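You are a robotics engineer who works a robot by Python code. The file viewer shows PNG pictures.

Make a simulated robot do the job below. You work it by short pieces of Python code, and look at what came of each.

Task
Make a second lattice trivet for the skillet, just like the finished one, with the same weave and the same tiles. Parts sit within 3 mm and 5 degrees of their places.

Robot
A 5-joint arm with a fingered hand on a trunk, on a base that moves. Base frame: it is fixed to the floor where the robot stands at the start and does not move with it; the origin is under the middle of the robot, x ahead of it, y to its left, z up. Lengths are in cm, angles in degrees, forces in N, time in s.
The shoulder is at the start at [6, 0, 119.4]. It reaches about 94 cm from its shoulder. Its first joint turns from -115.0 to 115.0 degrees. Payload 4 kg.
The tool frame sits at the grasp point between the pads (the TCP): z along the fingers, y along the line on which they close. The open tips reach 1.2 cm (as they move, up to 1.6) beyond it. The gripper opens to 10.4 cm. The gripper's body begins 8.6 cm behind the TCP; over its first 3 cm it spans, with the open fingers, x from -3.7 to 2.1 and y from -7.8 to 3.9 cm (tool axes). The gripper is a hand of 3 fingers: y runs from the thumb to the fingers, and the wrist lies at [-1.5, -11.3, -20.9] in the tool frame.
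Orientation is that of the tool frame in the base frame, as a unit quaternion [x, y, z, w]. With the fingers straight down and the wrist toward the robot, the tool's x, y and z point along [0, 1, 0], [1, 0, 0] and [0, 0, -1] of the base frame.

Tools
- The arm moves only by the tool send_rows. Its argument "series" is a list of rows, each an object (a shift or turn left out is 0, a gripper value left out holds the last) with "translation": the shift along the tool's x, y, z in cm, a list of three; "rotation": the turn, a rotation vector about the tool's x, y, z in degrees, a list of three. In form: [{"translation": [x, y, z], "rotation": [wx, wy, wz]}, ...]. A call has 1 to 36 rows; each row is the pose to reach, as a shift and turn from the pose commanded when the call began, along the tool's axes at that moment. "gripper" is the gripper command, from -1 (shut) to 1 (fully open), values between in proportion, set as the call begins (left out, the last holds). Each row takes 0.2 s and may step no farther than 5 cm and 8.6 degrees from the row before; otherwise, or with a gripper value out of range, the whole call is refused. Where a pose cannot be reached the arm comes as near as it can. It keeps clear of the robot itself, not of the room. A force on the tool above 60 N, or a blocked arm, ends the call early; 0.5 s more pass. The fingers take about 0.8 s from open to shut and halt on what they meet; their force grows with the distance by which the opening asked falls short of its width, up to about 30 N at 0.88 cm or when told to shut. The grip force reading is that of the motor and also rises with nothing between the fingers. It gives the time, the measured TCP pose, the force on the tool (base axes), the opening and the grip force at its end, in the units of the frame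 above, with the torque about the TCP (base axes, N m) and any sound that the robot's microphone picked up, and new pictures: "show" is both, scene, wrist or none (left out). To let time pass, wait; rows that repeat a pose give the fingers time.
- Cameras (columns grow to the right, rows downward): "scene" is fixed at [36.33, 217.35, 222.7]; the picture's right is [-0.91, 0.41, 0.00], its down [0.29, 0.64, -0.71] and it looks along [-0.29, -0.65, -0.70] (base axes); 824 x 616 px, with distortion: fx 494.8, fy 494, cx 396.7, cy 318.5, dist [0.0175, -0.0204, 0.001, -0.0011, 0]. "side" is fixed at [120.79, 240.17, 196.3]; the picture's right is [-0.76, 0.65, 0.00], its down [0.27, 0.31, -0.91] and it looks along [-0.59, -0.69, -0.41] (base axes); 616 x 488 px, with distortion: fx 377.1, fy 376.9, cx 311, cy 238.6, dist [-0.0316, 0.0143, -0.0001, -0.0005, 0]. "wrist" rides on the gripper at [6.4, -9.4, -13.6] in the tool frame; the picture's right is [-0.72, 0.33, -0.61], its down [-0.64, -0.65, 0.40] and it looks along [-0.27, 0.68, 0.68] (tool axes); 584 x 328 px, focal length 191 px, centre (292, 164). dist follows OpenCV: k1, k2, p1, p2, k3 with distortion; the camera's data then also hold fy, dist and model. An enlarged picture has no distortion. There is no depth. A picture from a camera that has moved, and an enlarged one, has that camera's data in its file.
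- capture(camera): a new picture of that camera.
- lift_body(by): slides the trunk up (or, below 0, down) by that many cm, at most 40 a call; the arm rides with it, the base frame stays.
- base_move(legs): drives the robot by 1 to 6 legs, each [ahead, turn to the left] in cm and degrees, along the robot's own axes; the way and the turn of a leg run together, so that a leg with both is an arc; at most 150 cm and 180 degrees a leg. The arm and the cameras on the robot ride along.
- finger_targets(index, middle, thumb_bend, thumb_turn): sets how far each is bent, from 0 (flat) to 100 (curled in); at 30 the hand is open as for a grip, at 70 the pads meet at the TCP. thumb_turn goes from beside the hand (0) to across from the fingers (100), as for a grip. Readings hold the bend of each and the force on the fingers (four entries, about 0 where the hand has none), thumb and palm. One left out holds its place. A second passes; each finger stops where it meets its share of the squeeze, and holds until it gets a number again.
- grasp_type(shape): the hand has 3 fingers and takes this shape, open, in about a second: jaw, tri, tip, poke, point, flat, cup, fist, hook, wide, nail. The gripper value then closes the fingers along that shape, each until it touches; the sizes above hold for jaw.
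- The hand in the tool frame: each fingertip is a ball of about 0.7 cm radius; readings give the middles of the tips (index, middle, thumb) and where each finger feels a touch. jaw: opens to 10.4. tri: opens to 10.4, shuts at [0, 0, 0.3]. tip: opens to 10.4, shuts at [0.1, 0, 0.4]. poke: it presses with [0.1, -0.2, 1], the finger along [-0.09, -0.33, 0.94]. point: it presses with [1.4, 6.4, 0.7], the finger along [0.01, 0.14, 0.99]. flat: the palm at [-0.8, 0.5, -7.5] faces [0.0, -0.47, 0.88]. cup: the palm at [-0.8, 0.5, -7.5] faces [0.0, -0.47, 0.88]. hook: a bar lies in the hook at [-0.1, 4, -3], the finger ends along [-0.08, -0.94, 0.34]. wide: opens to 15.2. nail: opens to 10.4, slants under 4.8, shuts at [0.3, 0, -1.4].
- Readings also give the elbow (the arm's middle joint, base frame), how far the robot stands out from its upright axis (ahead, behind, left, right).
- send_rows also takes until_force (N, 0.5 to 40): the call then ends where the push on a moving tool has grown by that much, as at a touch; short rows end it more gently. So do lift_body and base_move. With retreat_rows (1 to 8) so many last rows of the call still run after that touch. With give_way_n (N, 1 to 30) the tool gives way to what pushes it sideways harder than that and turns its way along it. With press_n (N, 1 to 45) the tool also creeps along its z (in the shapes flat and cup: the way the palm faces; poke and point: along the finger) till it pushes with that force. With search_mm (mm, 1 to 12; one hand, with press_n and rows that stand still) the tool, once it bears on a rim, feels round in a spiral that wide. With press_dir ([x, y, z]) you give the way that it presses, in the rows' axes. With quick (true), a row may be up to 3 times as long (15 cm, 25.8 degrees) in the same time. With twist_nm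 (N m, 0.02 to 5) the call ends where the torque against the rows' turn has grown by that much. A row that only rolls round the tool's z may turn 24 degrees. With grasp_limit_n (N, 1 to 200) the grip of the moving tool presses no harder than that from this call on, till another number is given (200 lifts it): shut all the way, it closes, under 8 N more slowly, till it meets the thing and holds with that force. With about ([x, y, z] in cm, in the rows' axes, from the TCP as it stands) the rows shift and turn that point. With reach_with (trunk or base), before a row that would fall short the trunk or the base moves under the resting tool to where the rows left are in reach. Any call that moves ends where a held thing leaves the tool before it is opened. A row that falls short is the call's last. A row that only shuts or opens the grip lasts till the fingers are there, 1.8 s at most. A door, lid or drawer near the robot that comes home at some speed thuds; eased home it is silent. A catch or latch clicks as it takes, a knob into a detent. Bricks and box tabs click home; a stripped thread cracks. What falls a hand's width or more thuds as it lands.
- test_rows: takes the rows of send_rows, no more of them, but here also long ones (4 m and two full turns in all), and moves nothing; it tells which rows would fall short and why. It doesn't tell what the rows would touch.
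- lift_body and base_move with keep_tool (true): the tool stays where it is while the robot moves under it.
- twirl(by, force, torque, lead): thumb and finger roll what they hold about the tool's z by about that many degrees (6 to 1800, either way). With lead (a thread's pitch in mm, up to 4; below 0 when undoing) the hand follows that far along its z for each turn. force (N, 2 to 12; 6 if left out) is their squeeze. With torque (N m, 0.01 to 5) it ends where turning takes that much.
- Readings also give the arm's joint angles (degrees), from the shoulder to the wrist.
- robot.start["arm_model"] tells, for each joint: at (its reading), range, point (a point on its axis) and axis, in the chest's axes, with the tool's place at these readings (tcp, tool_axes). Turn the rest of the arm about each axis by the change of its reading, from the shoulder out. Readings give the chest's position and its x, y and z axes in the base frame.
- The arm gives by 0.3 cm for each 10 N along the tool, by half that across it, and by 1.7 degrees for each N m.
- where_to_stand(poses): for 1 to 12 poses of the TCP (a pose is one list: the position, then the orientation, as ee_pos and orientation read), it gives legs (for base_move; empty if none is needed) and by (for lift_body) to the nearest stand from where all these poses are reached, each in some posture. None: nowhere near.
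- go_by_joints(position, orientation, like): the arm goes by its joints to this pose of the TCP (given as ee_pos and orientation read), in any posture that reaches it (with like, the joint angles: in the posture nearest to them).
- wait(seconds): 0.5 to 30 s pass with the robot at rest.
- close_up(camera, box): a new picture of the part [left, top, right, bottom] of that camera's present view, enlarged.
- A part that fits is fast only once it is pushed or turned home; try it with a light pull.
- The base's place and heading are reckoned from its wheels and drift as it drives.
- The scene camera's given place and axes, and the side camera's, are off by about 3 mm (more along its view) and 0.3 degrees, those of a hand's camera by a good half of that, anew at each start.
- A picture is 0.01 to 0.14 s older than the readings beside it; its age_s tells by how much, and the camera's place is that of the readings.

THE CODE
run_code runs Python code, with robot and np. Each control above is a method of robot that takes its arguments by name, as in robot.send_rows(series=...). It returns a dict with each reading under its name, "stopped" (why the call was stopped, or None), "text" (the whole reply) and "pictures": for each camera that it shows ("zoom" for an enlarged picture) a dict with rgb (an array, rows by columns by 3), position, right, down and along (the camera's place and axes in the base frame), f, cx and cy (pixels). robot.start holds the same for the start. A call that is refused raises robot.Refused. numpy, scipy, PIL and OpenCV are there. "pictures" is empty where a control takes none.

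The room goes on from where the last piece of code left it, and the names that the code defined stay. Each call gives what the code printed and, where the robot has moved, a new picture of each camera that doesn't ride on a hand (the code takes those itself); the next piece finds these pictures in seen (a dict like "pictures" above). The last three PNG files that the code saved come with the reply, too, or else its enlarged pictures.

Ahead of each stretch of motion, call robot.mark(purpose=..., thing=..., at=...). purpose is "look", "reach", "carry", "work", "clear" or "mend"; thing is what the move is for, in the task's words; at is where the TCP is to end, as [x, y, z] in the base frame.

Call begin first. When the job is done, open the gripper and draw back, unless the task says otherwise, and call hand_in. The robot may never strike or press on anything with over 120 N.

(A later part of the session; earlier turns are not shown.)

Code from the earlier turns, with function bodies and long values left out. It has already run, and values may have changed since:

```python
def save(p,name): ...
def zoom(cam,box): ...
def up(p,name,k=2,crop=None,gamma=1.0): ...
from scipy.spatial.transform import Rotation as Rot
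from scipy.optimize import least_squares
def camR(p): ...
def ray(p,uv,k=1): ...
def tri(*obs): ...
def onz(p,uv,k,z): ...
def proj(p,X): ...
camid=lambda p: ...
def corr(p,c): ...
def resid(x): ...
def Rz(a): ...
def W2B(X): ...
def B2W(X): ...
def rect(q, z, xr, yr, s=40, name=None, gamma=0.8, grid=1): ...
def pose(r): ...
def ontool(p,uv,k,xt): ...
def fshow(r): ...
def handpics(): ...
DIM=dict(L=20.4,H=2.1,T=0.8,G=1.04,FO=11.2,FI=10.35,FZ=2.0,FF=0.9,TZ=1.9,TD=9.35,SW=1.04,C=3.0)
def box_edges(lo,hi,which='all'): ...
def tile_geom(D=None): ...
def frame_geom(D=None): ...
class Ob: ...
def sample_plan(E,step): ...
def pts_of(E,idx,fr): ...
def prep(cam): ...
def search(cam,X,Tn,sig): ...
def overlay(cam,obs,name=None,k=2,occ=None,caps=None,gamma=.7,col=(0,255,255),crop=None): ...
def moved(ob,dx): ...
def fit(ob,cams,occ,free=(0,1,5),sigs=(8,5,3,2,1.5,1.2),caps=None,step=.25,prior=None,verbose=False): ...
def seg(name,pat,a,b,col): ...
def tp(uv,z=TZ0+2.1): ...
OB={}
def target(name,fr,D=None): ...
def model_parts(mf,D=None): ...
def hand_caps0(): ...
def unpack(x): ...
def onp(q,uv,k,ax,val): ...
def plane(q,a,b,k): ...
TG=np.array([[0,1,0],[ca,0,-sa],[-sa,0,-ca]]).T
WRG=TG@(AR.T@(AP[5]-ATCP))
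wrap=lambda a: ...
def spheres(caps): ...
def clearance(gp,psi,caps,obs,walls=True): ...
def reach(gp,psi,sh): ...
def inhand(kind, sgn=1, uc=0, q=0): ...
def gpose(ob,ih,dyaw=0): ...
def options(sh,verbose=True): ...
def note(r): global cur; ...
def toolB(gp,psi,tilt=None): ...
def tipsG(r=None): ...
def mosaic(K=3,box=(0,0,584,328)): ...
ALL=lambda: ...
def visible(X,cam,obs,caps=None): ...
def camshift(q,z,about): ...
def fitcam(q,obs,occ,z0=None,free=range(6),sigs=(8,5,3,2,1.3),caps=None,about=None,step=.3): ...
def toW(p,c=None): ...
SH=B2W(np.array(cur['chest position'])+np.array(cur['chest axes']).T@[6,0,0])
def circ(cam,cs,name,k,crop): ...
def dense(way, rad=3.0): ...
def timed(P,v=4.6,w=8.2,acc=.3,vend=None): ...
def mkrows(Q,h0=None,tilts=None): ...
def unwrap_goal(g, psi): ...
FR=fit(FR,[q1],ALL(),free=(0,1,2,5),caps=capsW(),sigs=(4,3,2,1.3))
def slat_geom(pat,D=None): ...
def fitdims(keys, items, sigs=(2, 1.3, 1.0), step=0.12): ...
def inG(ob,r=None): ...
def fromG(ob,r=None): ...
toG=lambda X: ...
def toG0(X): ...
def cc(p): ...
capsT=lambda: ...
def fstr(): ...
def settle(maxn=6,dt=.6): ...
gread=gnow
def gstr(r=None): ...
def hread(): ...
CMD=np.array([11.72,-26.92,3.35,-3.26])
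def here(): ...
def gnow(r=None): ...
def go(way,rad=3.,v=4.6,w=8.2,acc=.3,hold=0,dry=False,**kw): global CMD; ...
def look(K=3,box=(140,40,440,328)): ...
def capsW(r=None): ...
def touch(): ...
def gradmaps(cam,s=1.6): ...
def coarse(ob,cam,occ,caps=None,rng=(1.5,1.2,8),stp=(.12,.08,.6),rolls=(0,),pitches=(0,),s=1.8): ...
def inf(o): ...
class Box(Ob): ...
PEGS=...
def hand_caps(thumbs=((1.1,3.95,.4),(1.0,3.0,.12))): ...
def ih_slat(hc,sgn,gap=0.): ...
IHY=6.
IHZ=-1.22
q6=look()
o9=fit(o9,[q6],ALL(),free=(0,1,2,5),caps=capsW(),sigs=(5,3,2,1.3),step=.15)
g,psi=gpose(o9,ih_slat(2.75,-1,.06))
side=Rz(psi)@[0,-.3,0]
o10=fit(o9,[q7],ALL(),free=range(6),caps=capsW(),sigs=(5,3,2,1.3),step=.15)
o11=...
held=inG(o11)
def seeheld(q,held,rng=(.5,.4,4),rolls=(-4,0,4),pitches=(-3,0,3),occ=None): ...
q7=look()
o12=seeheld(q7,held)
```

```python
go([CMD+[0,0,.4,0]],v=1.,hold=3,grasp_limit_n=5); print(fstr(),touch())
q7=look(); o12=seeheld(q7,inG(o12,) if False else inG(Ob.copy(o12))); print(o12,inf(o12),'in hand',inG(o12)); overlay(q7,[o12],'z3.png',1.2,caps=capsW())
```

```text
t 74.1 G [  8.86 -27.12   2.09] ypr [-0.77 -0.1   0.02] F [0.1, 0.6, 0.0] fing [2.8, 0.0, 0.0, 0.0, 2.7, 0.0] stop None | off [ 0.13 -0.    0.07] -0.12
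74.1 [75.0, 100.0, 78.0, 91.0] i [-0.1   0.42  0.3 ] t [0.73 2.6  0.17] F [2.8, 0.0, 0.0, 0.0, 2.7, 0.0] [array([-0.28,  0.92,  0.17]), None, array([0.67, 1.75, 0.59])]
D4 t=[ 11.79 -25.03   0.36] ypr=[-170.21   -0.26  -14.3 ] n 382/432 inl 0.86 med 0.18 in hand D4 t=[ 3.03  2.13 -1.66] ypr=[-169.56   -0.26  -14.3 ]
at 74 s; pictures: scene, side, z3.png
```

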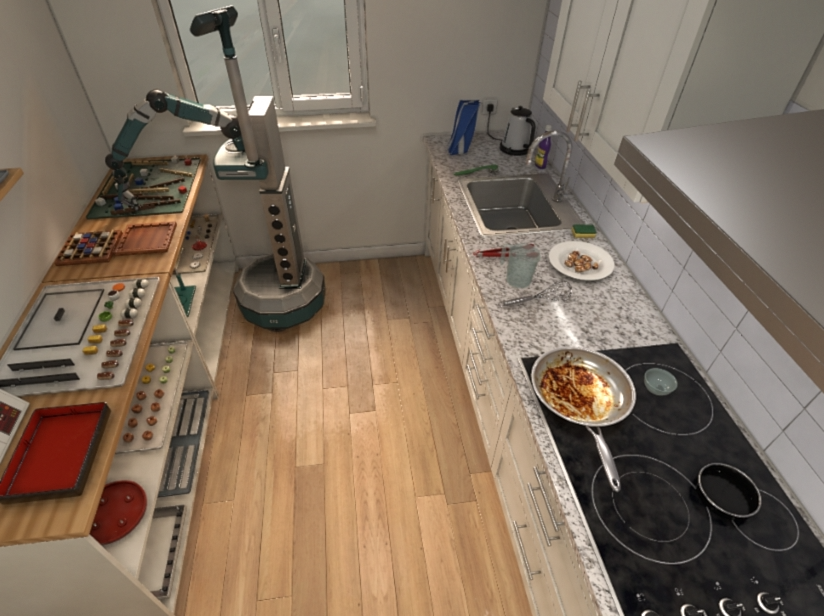

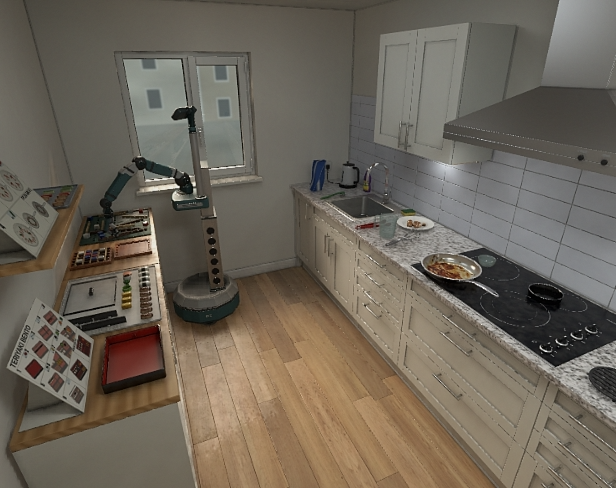

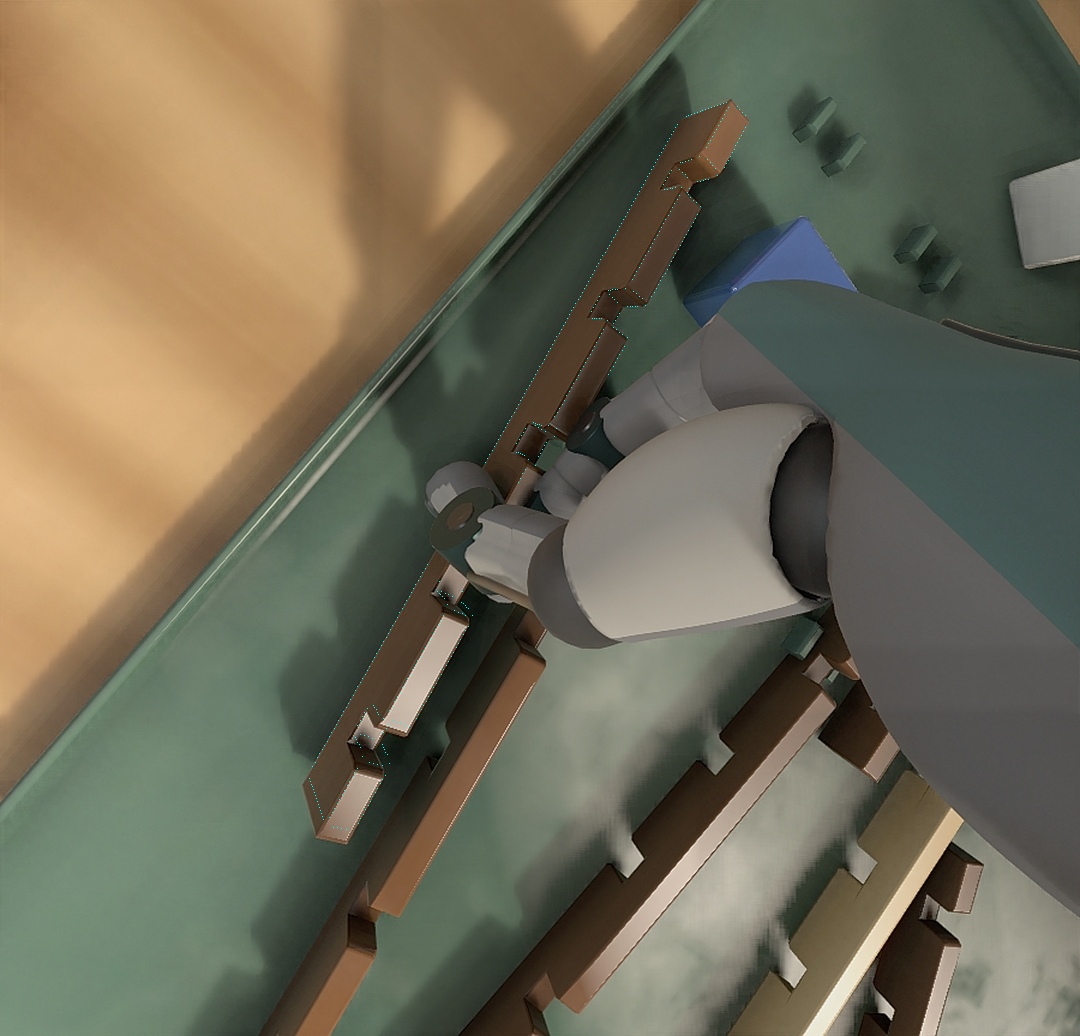

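```python
o12=seeheld(q7,inG(o12),rng=(.8,.3,2),rolls=(0,),pitches=(-4,-2,0,2,4)); held=inG(o12); print(inf(o12),'in hand',held)
robot.mark(purpose='carry',thing='dark slat 4',at=list(W2B(CMD[:3]+[0,0,3.5])))
go([CMD+[0,0,3.2,0]],v=1.6); print(fstr(),touch())
q7=look(); o12=seeheld(q7,held); held=inG(o12); print(o12,inf(o12),'in hand',held); overlay(q7,[o12],'z3.png',1.2,caps=capsW())
```

```text
n 430/434 inl 0.87 med 0.25 in hand D4 t=[ 2.91  2.17 -1.36] ypr=[-169.79   -1.19  -13.63]
t 75.6 G [  8.87 -27.12   5.16] ypr [-0.77 -0.1   0.02] F [-0.5, 0.2, -0.6] fing [2.8, 0.1, 0.0, 0.0, 2.7, 0.0] stop None | off [ 0.14 -0.01 -0.06] -0.12
75.6 [75.0, 100.0, 78.0, 91.0] i [-0.1   0.42  0.3 ] t [0.73 2.6  0.17] F [2.8, 0.1, 0.0, 0.0, 2.7, 0.0] [array([-0.45,  0.91,  0.13]), None, array([0.71, 1.85, 0.54])]
D4 t=[ 11.67 -25.03   3.85] ypr=[-170.49   -1.14  -10.9 ] n 425/434 inl 0.82 med 0.31 in hand D4 t=[ 2.91  2.12 -1.37] ypr=[-169.84   -1.14  -10.9 ]
at 76 s; pictures: scene, side, z3.png
```

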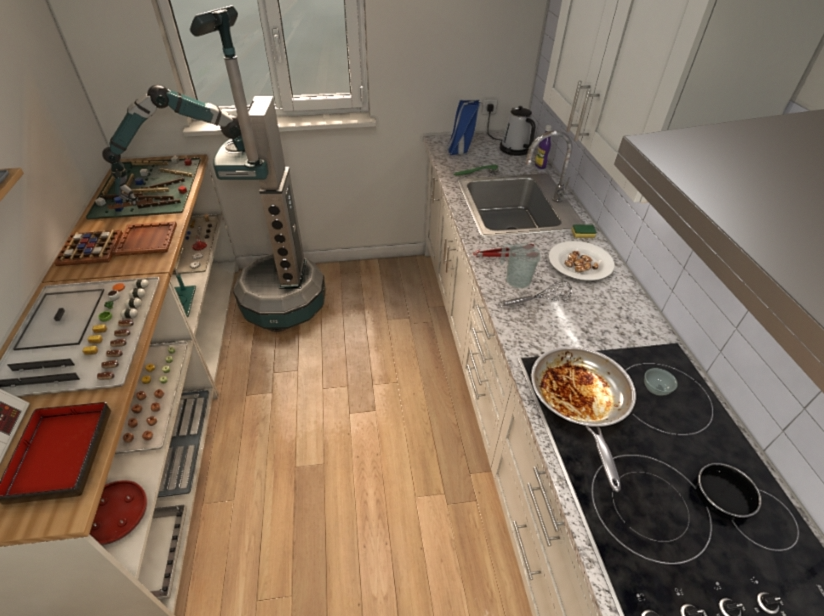

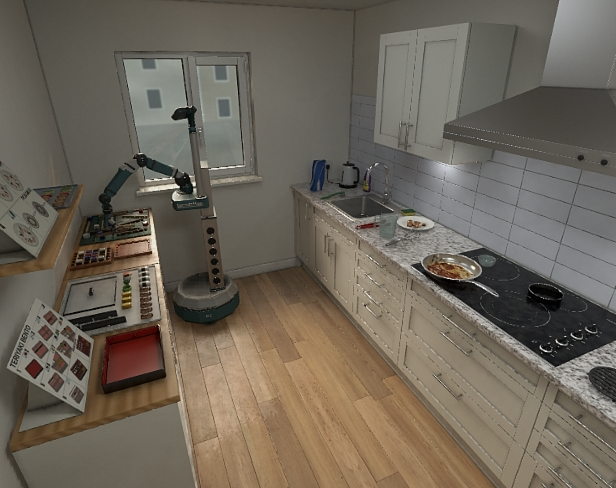

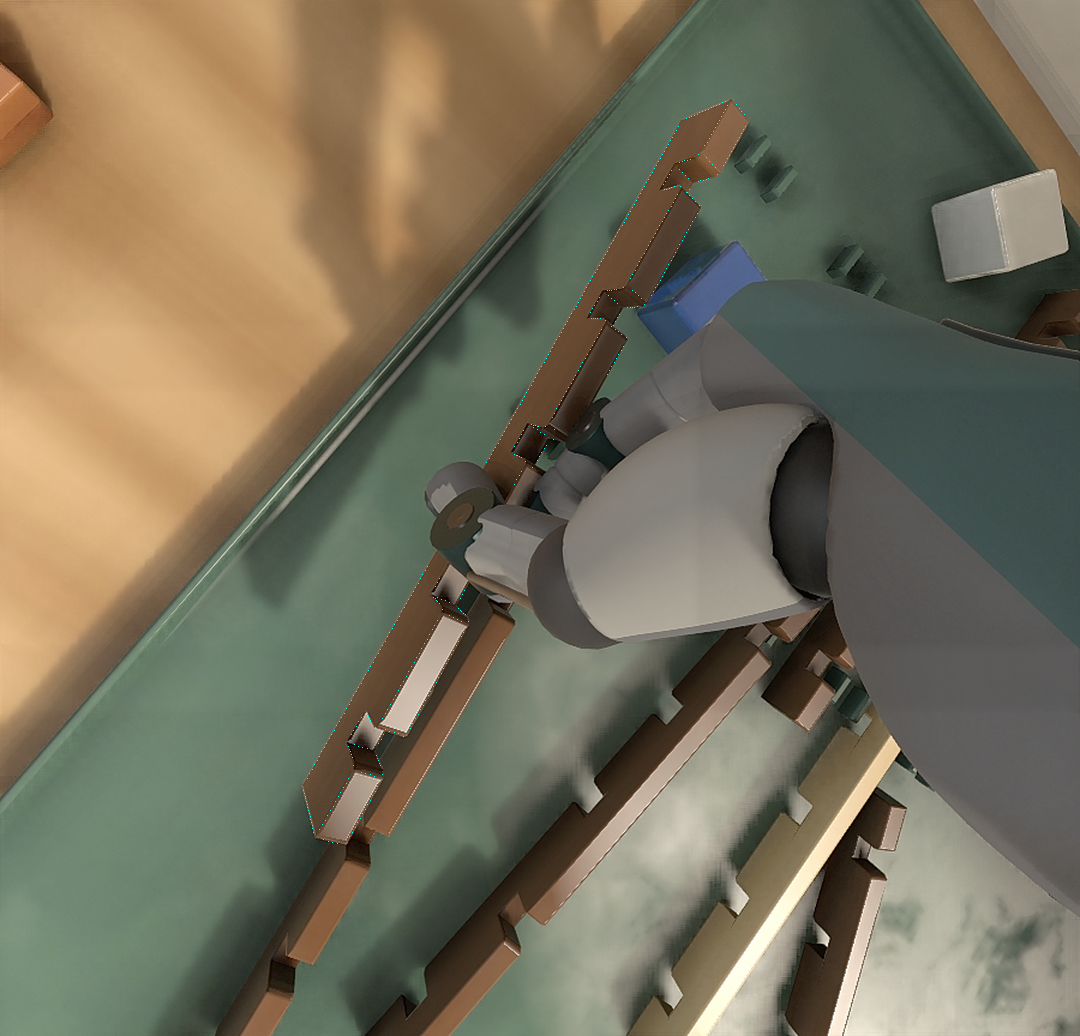

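```python
def RG(q):
    R0_=Rz(q[3]); e=q[4] if len(q)>4 else 0.
    if abs(e)<1e-9: return R0_
    R_=R0_
    for i in range(4):
        d=(np.array(q[:3])+R_@WRG)[:2]-SH[:2]; d/=np.linalg.norm(d)
        R_=Rot.from_rotvec(np.radians(e)*np.array([d[1],-d[0],0])).as_matrix()@R0_
    return R_
def reach5(q):
    w=np.array(q[:3])+RG(q)@WRG; d=w[:2]-SH[:2]; az=np.degrees(np.arctan2(d[1],d[0])); return np.hypot(np.linalg.norm(d),w[2]-SH[2]),wrap(az-q[3]),az
CMD=np.r_[CMD[:4],0.]
def gnow(r=None): return CMD[:3].copy(),RG(CMD)
def hread():
    g,Rg=gread(); tl=RG(CMD)@Rz(CMD[3]).T; R_=tl.T@Rg; return np.r_[g,CMD[3]+wrap(np.degrees(np.arctan2(R_[1,0],R_[0,0]))-CMD[3]),CMD[4]]
SC5=np.array([1,1,1,.55,.55])
def dense(way,rad=3.):
    Wp=[np.r_[w,np.zeros(5-len(w))].astype(float) for w in way]; P=[Wp[0]]
    Wp=[w for i,w in enumerate(Wp) if i==0 or np.linalg.norm(w-Wp[i-1])>1e-6]
    for i,(a,b,c) in enumerate(zip(Wp,Wp[1:],Wp[2:])):
        l1=np.linalg.norm((b-a)*SC5); l2=np.linalg.norm((c-b)*SC5)
        rr=rad if np.isscalar(rad) else rad[i]; r1,r2=(rr,rr) if np.isscalar(rr) else rr
        p=b+(a-b)*min(r1/l1,.999 if i==0 else .5); q=b+(c-b)*min(r2/l2,.999 if i==len(Wp)-3 else .5)
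        for t in np.linspace(0,1,21): P.append((1-t)**2*p+2*t*(1-t)*b+t*t*q)
    P.append(Wp[-1]); out=[P[0]]
    for a,b in zip(P,P[1:]):
        n=int(np.linalg.norm((b-a)*SC5)/.05)+1; out+=[a+(b-a)*(i+1)/n for i in range(n)]
    return np.array(out)
def timed(P,v=4.6,w=8.2,acc=.3):
    d=np.diff(P,axis=0); ds=np.maximum(np.linalg.norm(d[:,:3],axis=1)/v,np.linalg.norm(d[:,3:],axis=1)/w)+1e-9; s=np.r_[0,np.cumsum(ds)]
    sm=(s[1:]+s[:-1])/2; sp=np.minimum(1,np.minimum(np.sqrt(2*acc*sm),np.sqrt(2*acc*.6*(s[-1]-sm))))
    T=np.r_[0,np.cumsum(ds/np.maximum(sp,1e-3))]; n=max(1,int(np.ceil(T[-1])))
    return np.stack([np.interp(np.arange(1,n+1)*T[-1]/n,T,P[:,i]) for i in range(5)],1)
def mkrows(Q):
    R0_=RG(CMD)@TG
    return [dict(translation=[round(float(x),4) for x in R0_.T@(q[:3]-CMD[:3])],rotation=[round(float(x),4) for x in Rot.from_matrix(R0_.T@RG(q)@TG).as_rotvec(degrees=True)]) for q in Q]
def unwrap(q):
    q=np.r_[q,np.zeros(5-len(q))].astype(float); _,r0,az0=reach5(CMD); _,r1,az1=reach5(q); assert abs(r1)<171,r1
    q[3]=CMD[3]+(az1-az0)-(r1-r0); return q
def go(way,rad=3.,v=4.6,w=8.2,acc=.3,hold=0,dry=False,**kw):
    global CMD
    Q=timed(dense([CMD]+list(way),rad),v,w,acc); Q=np.r_[Q,np.repeat(Q[-1:],hold,0)]
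    rr=np.array([reach5(q) for q in Q])
    assert rr[:,0].max()<69.75 and rr[:,0].min()>27.5 and np.abs(rr[:,1]).max()<171.5,(rr[:,0].min(),rr[:,0].max(),np.abs(rr[:,1]).max())
    if dry: print(len(Q),'rows; reach',rr[:,0].min(),rr[:,0].max()); return Q
    while len(Q):
        part,Q=Q[:36],Q[36:]
        note(robot.send_rows(series=mkrows(part),**kw)); CMD=part[-1].copy()
        if cur['stopped']: CMD=hread(); break
    print(gstr(),'| off',(hread()-CMD)[:4].round(2)); return cur
def placepose(held,tg,lift,zr=.2,eps=None,du=0,dn=0,sym=180):
    # hand pose that puts the held thing over its target; its lowest point `lift` above the seat
    yaw_t=tg.yaw()
    if sym: yaw_t=yaw_t+sym*np.round(wrap(PSI_HINT+held.yaw()-yaw_t)/sym)
    def ob(q):
        o=held.copy(); R_=RG(q); o.t=R_@held.t+q[:3]; o.R=R_@held.R; return o
    def f(x):
        q=np.r_[x[:4],x[4] if eps is None else eps]; o=ob(q); p=o.t+o.R@[0,0,zr]; aim=tg.t+tg.R@[du,dn,0]
        low=o.t[2]-(DIM['T']/2*abs(o.R[2,1]) if held.kind=='slat' else 1.5*(abs(o.R[2,0])+abs(o.R[2,1])))
        r=[p[0]-aim[0],p[1]-aim[1],low-tg.t[2]-lift,wrap(o.yaw()-yaw_t)*.2]
        r+=[o.R[2,0]*10,o.R[2,1]*(10 if held.kind=='tile' else 0),x[4]*.01]
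        return r
    psi=yaw_t-held.yaw(); x0=np.r_[tg.t-Rz(psi)@held.t,psi,0.]
    x=least_squares(f,x0).x; q=np.r_[x[:4],x[4] if eps is None else eps]; return unwrap(q),ob(q)
def transfer(q1,zt,up=0.,down=2.,**kw):
    q1=unwrap(q1); a=CMD.copy(); b=q1.copy(); a[2]=max(zt,a[2]); b[2]=max(zt,b[2])
    return go([a,b,q1],rad=[(max(.05,a[2]-CMD[2]-up),8),(8,max(.05,b[2]-q1[2]-down))],**kw) if a[2]>CMD[2]+1e-3 and b[2]>q1[2]+1e-3 else go([w for w in (a,b,q1)],rad=2.,**kw)
PSI_HINT=0; tg=target('D4',FR); q,o=placepose(held,tg,1.05+.8); print(q,o,reach5(q))
robot.mark(purpose='carry',thing='dark slat 4',at=list(W2B(q[:3]-[0,0,1.3])))
transfer(q,7.,down=.3); print(fstr(),touch())
q8=look(3,(60,20,440,328)); o12=seeheld(q8,held); held=inG(o12); print(o12,inf(o12),'in hand',held)
fr=fit(FR,[q8],[o12],free=(0,1,2,5),caps=capsW(),sigs=(10,7,5,3,2,1.3)); print(fr,inf(fr)); fr6=fit(fr,[q8],[o12],free=range(6),caps=capsW(),sigs=(3,2,1.3)); print(fr6,inf(fr6))
overlay(q8,[o12,fr6],'z3.png',1.4,caps=capsW())
```

```text
[ -3.61   3.03   4.28 -10.5    1.74] D4 t=[-0.33  4.61  3.01] ypr=[179.67  -0.01 -12.22] (np.float64(61.877691477437985), np.float64(59.67894096971827), np.float64(49.177311996362526))
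t 78.4 G [-3.5   2.93  4.34] ypr [-10.43  -0.91   1.52] F [0.3, -1.2, -0.2] fing [2.8, 0.0, 0.0, 0.0, 2.9, 0.0] stop None | off [ 0.11 -0.09  0.06  0.08]
78.4 [75.0, 100.0, 78.0, 91.0] i [-0.1   0.42  0.3 ] t [0.73 2.6  0.17] F [2.8, 0.0, 0.0, 0.0, 2.9, 0.0] [array([-0.35,  0.92,  0.24]), None, array([0.71, 1.79, 0.61])]
D4 t=[-0.34  4.64  3.02] ypr=[179.81  -0.31 -13.98] n 431/434 inl 0.93 med 0.37 in hand D4 t=[ 2.9   2.15 -1.36] ypr=[-169.71   -1.44  -12.66]
frame t=[-0.3   0.49  0.13] ypr=[-0.29  0.    0.  ] n 977/1017 inl 0.76 med 0.47
frame t=[-0.32  0.49  0.13] ypr=[-0.3  -0.2   0.01] n 980/1016 inl 0.78 med 0.49
at 78 s; pictures: scene, side, z3.png
```

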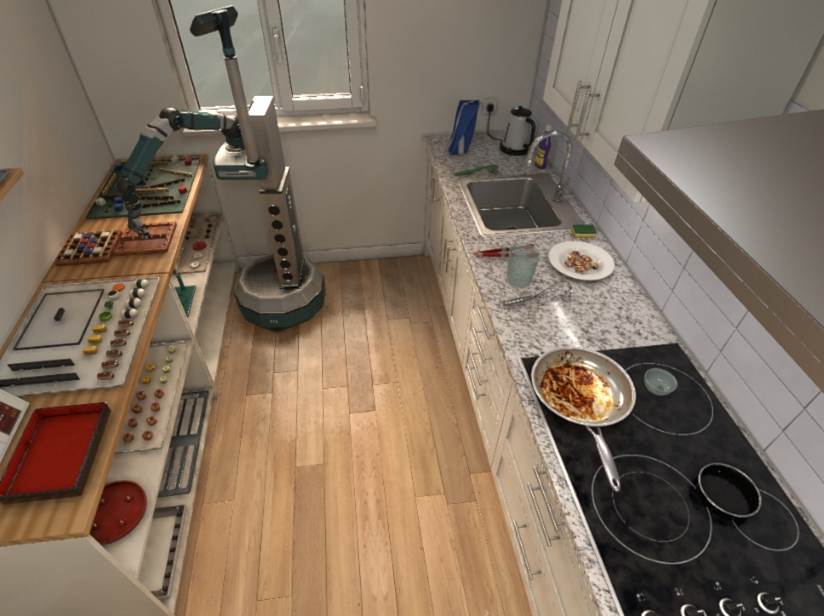

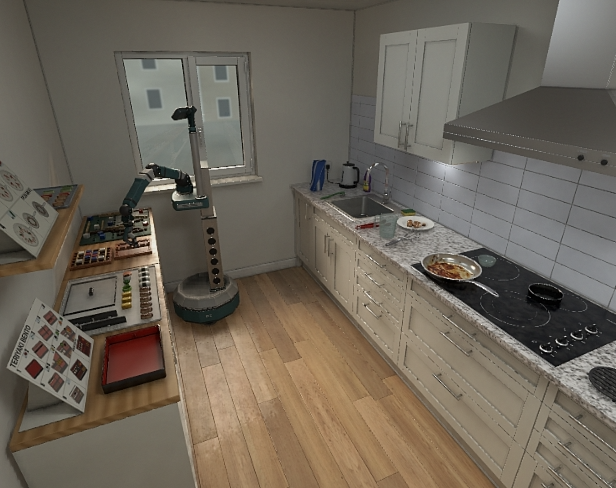

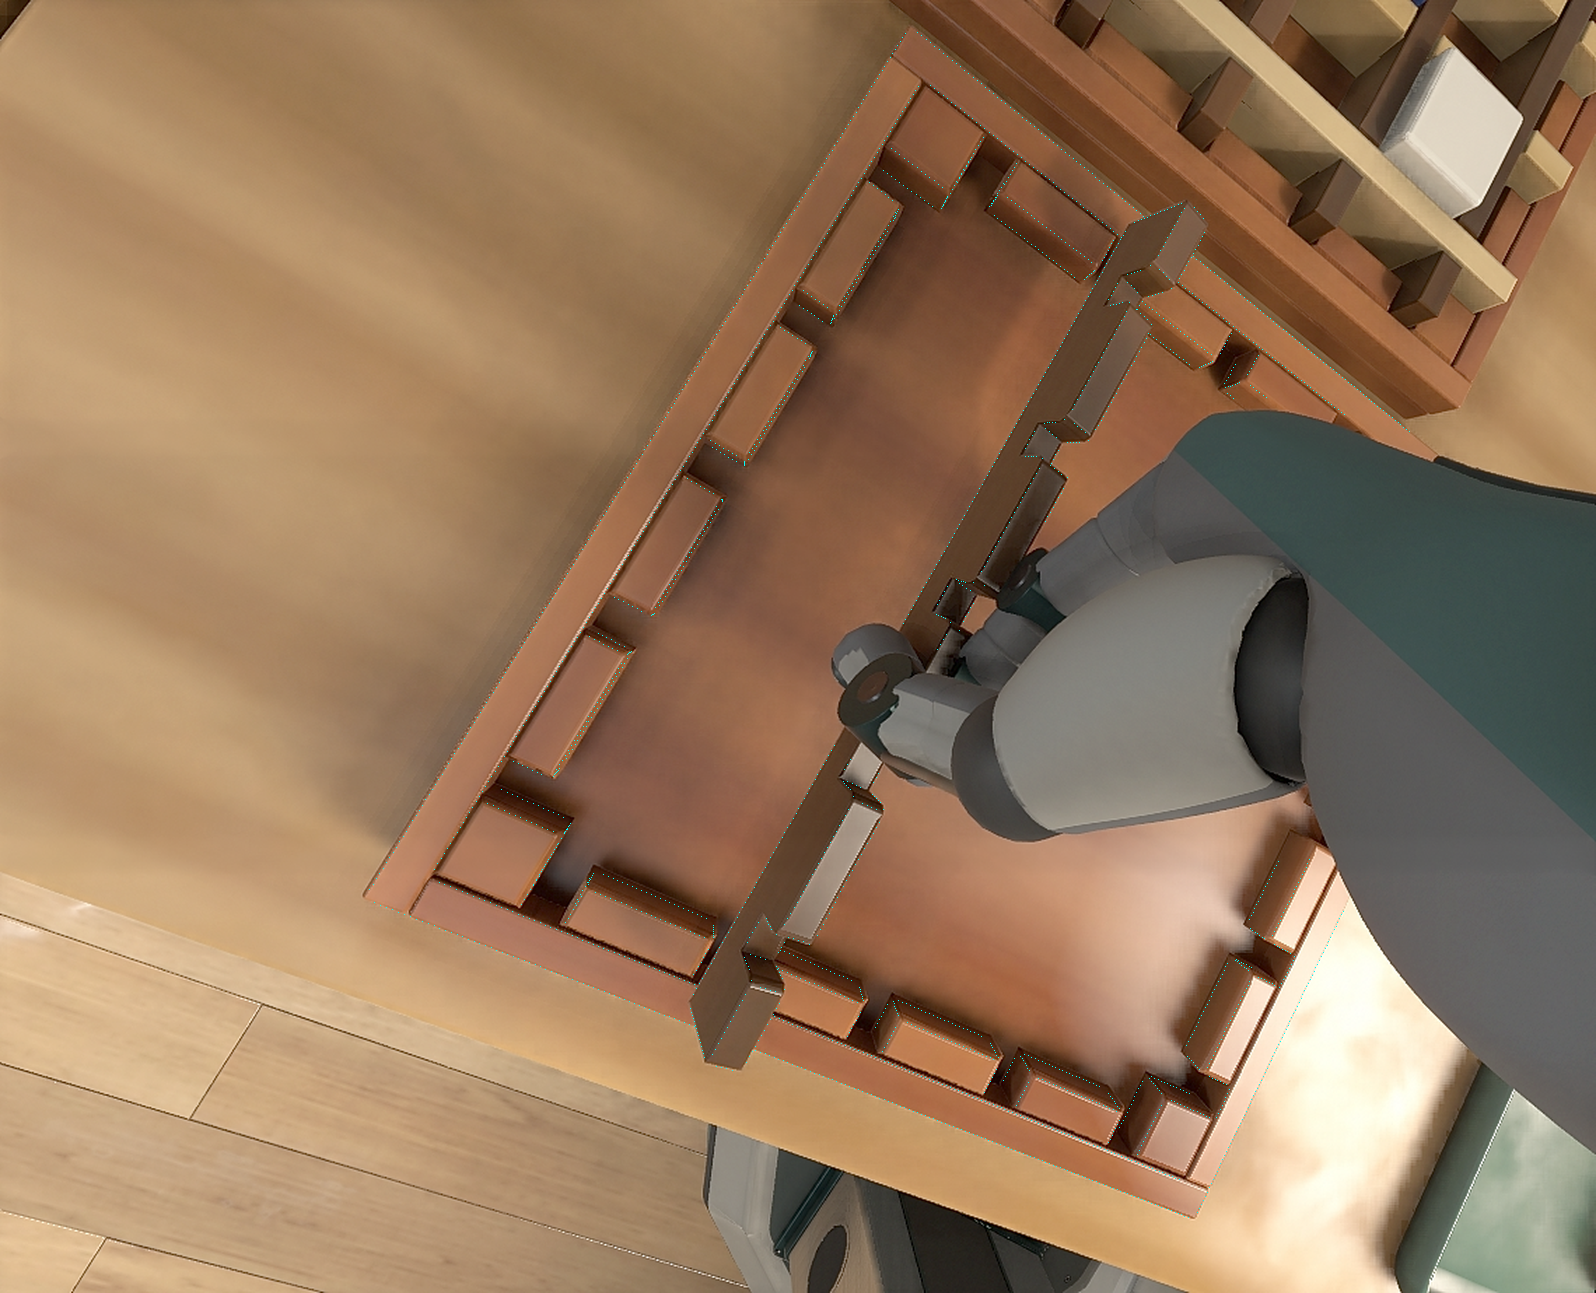

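```python
res=fitdims(['FO','FI','FZ','FF','TZ','TD','SW'],[(fr6,q8,capsW(),[o12])],step=.25); print(res)
z=zoom('wrist',[170,215,290,295]); up(z,'z1.png',2.6,gamma=.7)
z=zoom('wrist',[265,40,375,125]); up(z,'z2.png',2.6,gamma=.7)
```

```text
{'FO': 11.175, 'FI': 10.32, 'FZ': 2.029, 'FF': 0.819, 'TZ': 2.102, 'TD': 9.294, 'SW': 0.991} 0.3328990239474102
[frame t=[-0.3   0.49  0.13] ypr=[-0.29 -0.07  0.01]]
at 78 s; pictures: z1.png, z2.png
```

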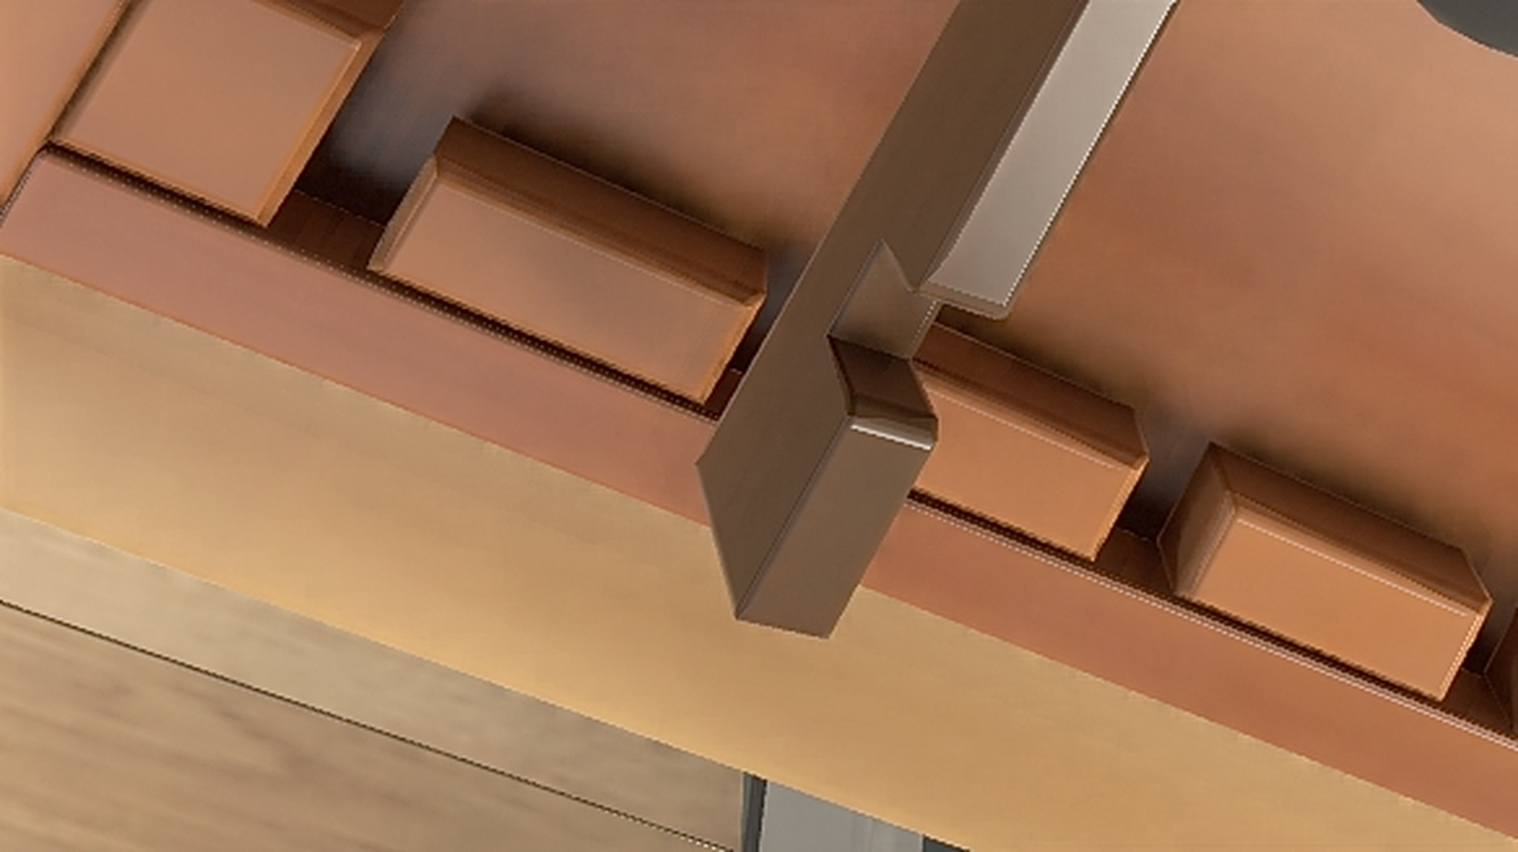

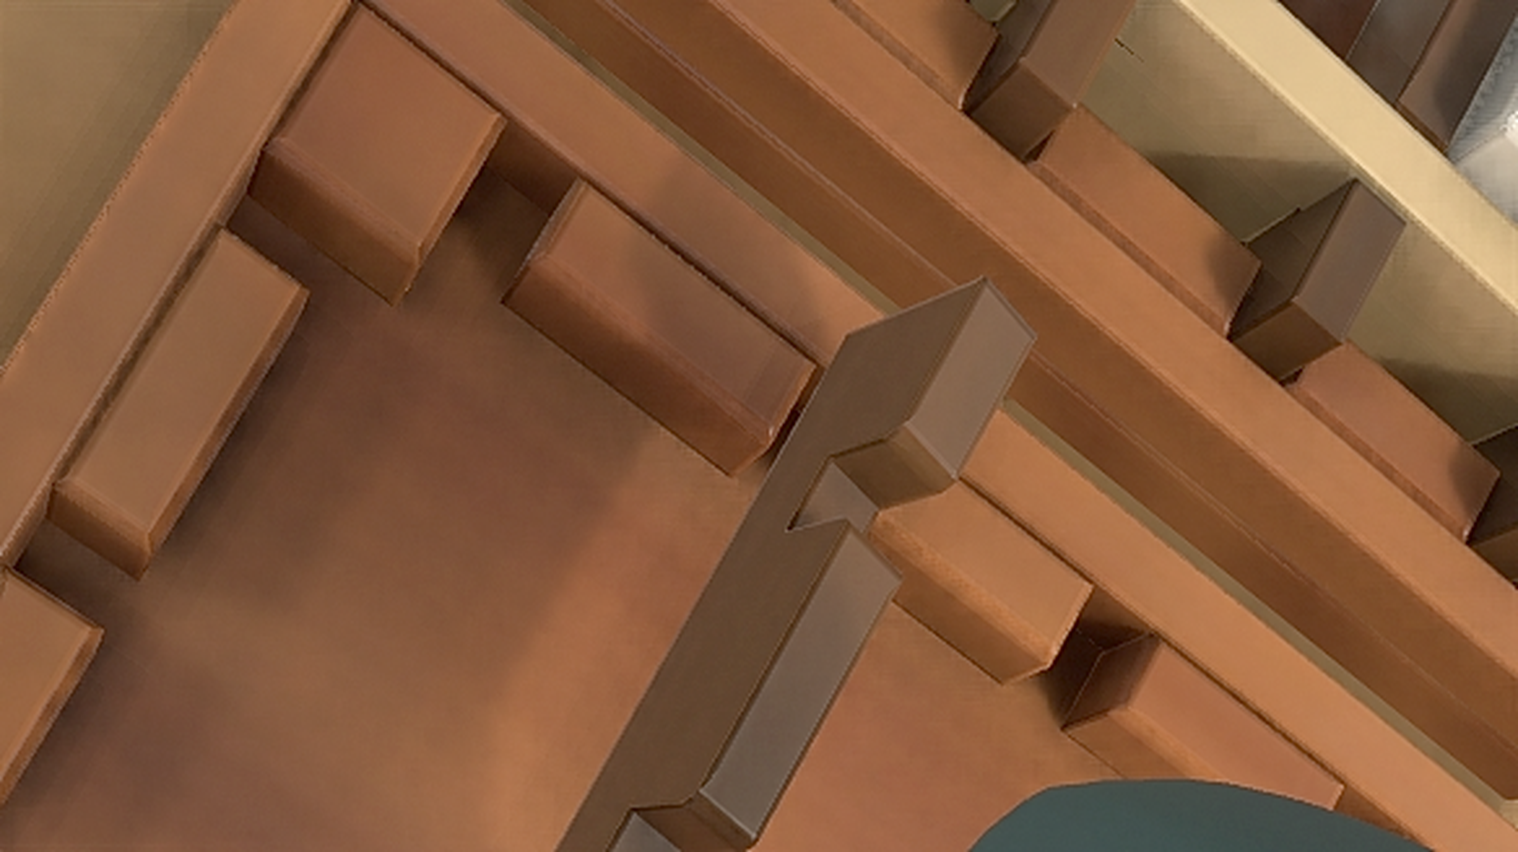

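```python
FR=res[0].copy(); FR.R=Rz(FR.yaw()); FFV=DIM['FF']; DIM['FF']=.9
tg=target('D4',FR); qa,o=placepose(held,tg,1.35,zr=.25); qb,o=placepose(held,tg,.45,zr=.25); print(qa,qb,o)
robot.mark(purpose='carry',thing='dark slat 4',at=list(W2B(qb[:3])))
go([qa,qb],rad=.15,v=.4,hold=1,until_force=3); print(fstr(),touch())
q9=look(3,(60,20,440,328)); o13=seeheld(q9,held); print(o13,inf(o13),'in hand',inG(o13))
fr=fit(FR,[q9],[o13],free=(0,1,2,5),caps=capsW(),sigs=(5,3,2,1.3)); print(fr,inf(fr))
def rel(o,fr,name):
    t=target(name,fr); d=t.R.T@(o.t-t.t); y=wrap(2*(o.yaw()-t.yaw()))/2
    return 'rel to seat: along %.2f across %.2f up %.2f yaw %.2f pitch %.2f lean %.1f'%(d[0],d[1],d[2],y,o.ypr()[1],o.ypr()[2])
print(rel(o13,fr,'D4')); overlay(q9,[o13],'z3.png',1.4,occ=[o13,fr],caps=capsW())
```

```text
[ -3.56   2.94   3.7  -10.6    2.2 ] [ -3.56   2.94   2.8  -10.6    2.2 ] D4 t=[-0.28  4.55  1.57] ypr=[179.71  -0.01 -14.32]
t 80.5 G [-3.4   2.87  3.06] ypr [-10.44  -1.3    2.13] F [-0.6, -0.7, 0.5] fing [7.6, 0.0, 0.0, 0.0, 6.4, 0.0] stop stopped in row 8: the force on the tool changed by as much as was asked; the commanded pose now lies on the row's line, as far along as the tool got | off [ 0.  0.  0. -0.]
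80.5 [75.0, 100.0, 80.0, 92.0] i [-0.1   0.42  0.3 ] t [0.73 2.5  0.22] F [7.6, 0.0, 0.0, 0.0, 6.4, 0.0] [array([-0.57,  0.87,  0.03]), None, array([0.68, 1.81, 0.72])]
D4 t=[-0.12  4.41  1.77] ypr=[179.54  -0.45 -12.08] n 434/435 inl 0.83 med 0.31 in hand D4 t=[ 2.93  2.06 -1.42] ypr=[-170.08   -1.88  -10.41]
frame t=[-0.16  0.32  0.25] ypr=[-0.38  0.    0.  ] n 852/878 inl 0.74 med 0.53
rel to seat: along -0.01 across -0.08 up 0.62 yaw -0.08 pitch -0.45 lean -12.1
at 81 s; pictures: scene, side, z3.png
```

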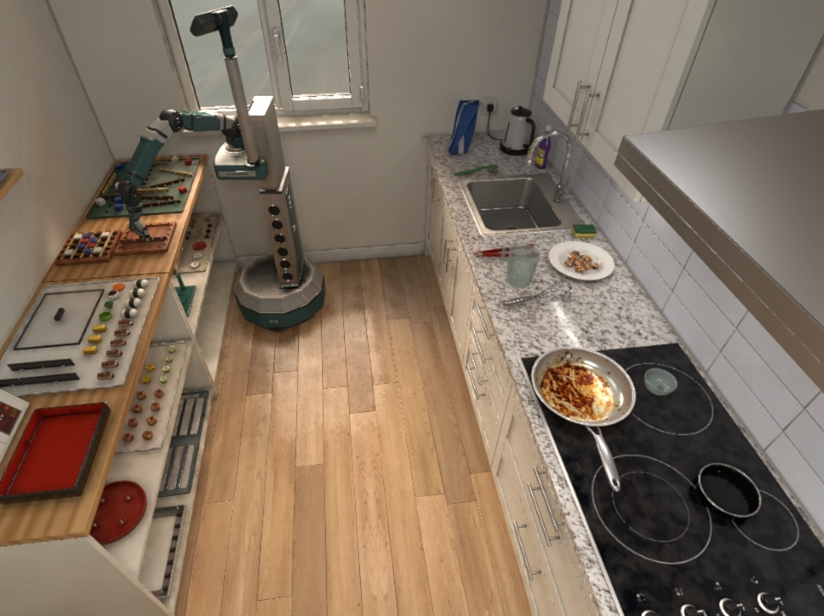

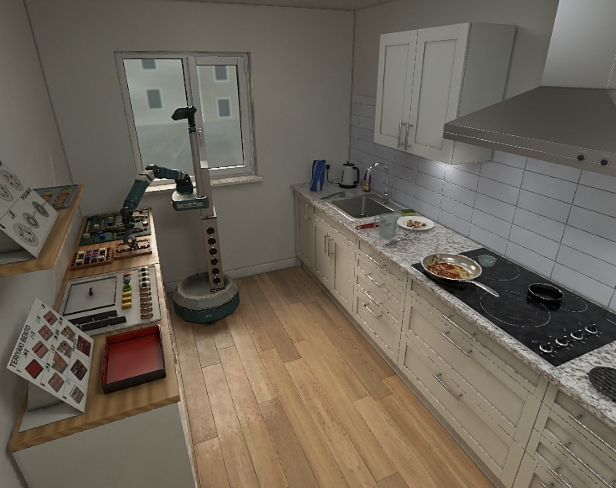

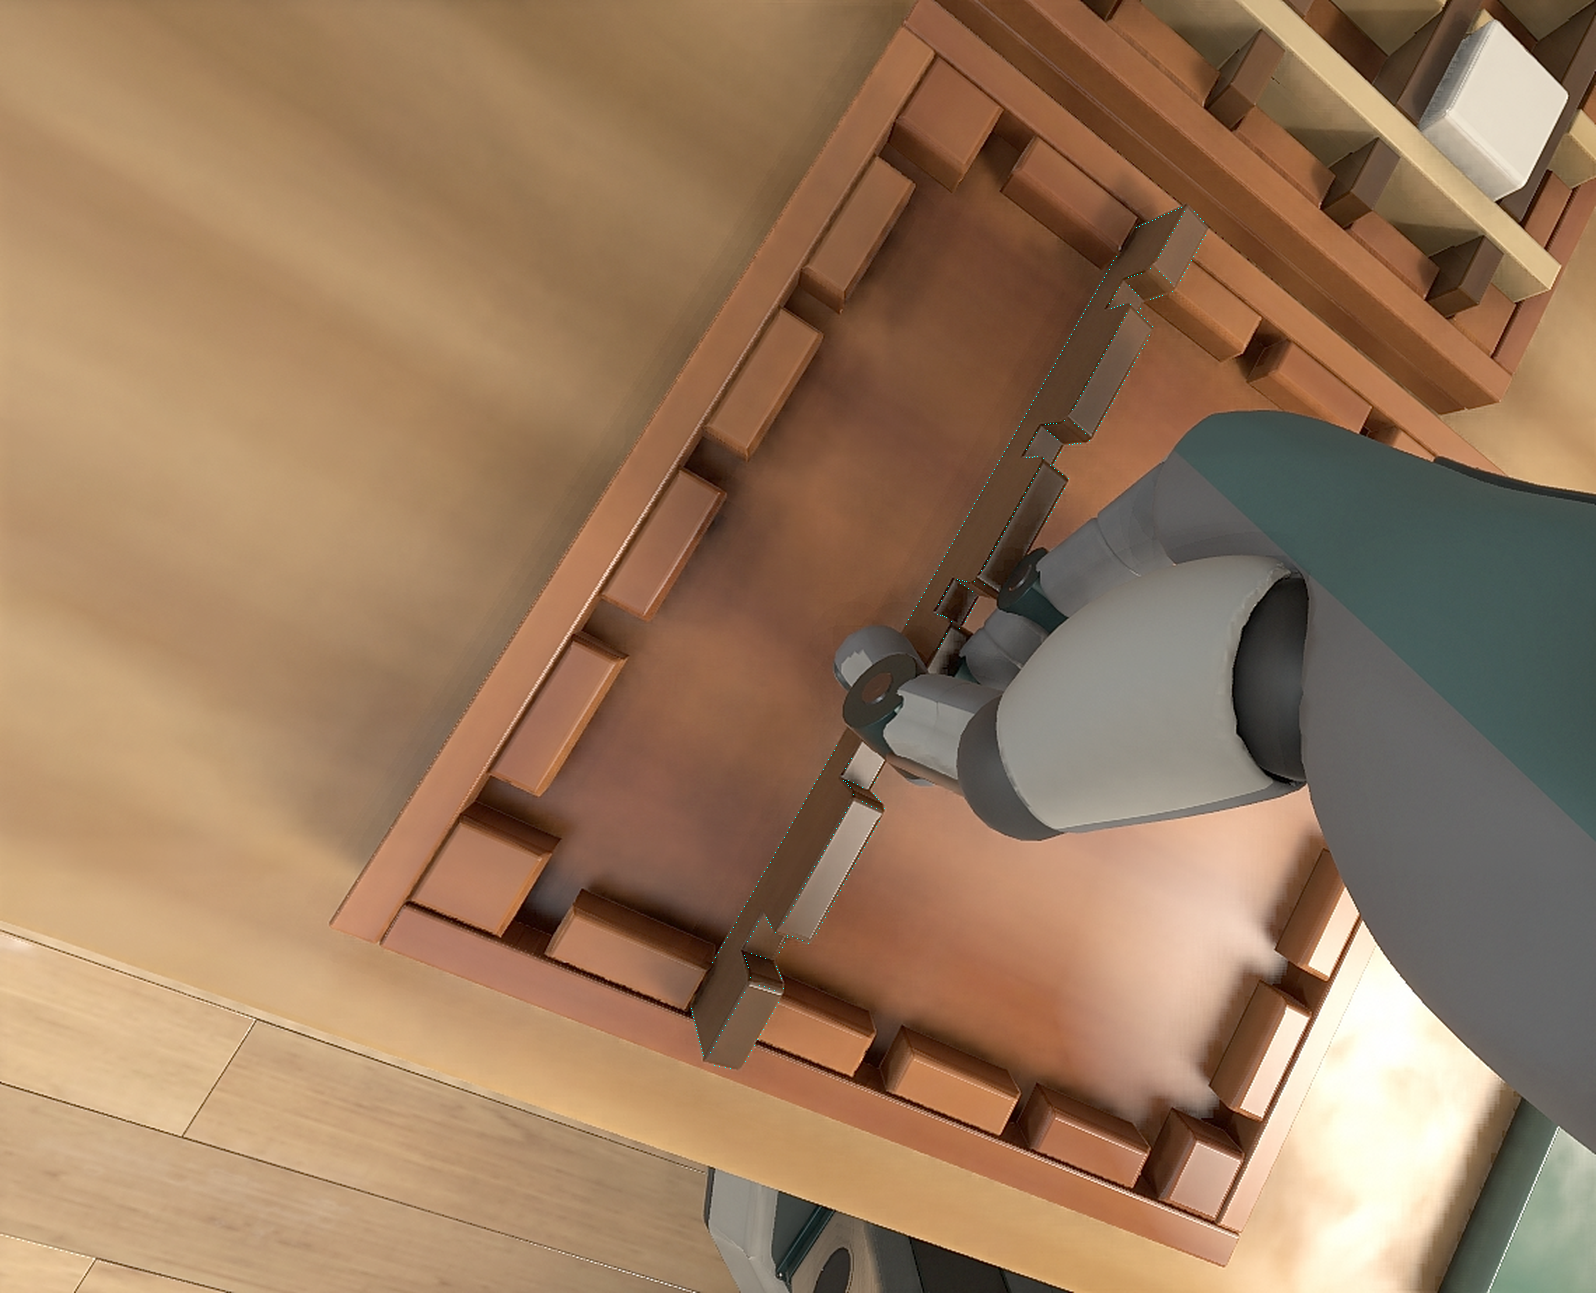

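```python
CMD[:3]-=fr.t-FR.t; print(CMD)
robot.mark(purpose='clear',thing='dark slat 4',at=list(W2B(CMD[:3]+[0,0,2])))
note(robot.finger_targets(thumb_bend=62,thumb_turn=64)); print(fstr(),cur['stopped'],cur.get('sound'))
q9=look(3,(60,20,440,328))
fr=fit(FR,[q9],[o13],free=(0,1,2,5),caps=capsW(),sigs=(5,3,2,1.3)); print(fr,inf(fr))
def seated(q,name,fr,others=(),ups=(0,.4,.8)):
    best=None
    for z in ups:
        o=target(name,fr); o.t[2]+=z
        o=fit(o,[q],[fr]+list(others),free=range(6),caps=capsW(),sigs=(6,4,3,2,1.3),step=.15,prior=[1,1,1,20,5,5])
        sc=o.info['inl']*o.info['n']/o.info['of']
        if best is None or sc>best[0]+.02: best=(sc,o)
    return best[1]
o14=seated(q9,'D4',fr); print(inf(o14),rel(o14,fr,'D4')); overlay(q9,[o14],'z3.png',1.4,occ=[o14,fr],caps=capsW())
```

```text
[ -3.55   3.04   2.94 -10.42   2.2 ]
81.8 [75.0, 100.0, 66.0, 79.0] i [-0.17  0.55  0.45] t [-1.11  3.41  0.81] F [0.0, 0.0, 0.0, 0.1, 0.0, 0.0] None None
frame t=[-0.32  0.46  0.13] ypr=[-0.29  0.    0.  ] n 851/874 inl 0.72 med 0.51
n 374/405 inl 0.89 med 0.23 rel to seat: along 0.02 across -0.09 up 0.09 yaw -0.13 pitch -0.66 lean -1.1
at 82 s; pictures: scene, side, z3.png
```

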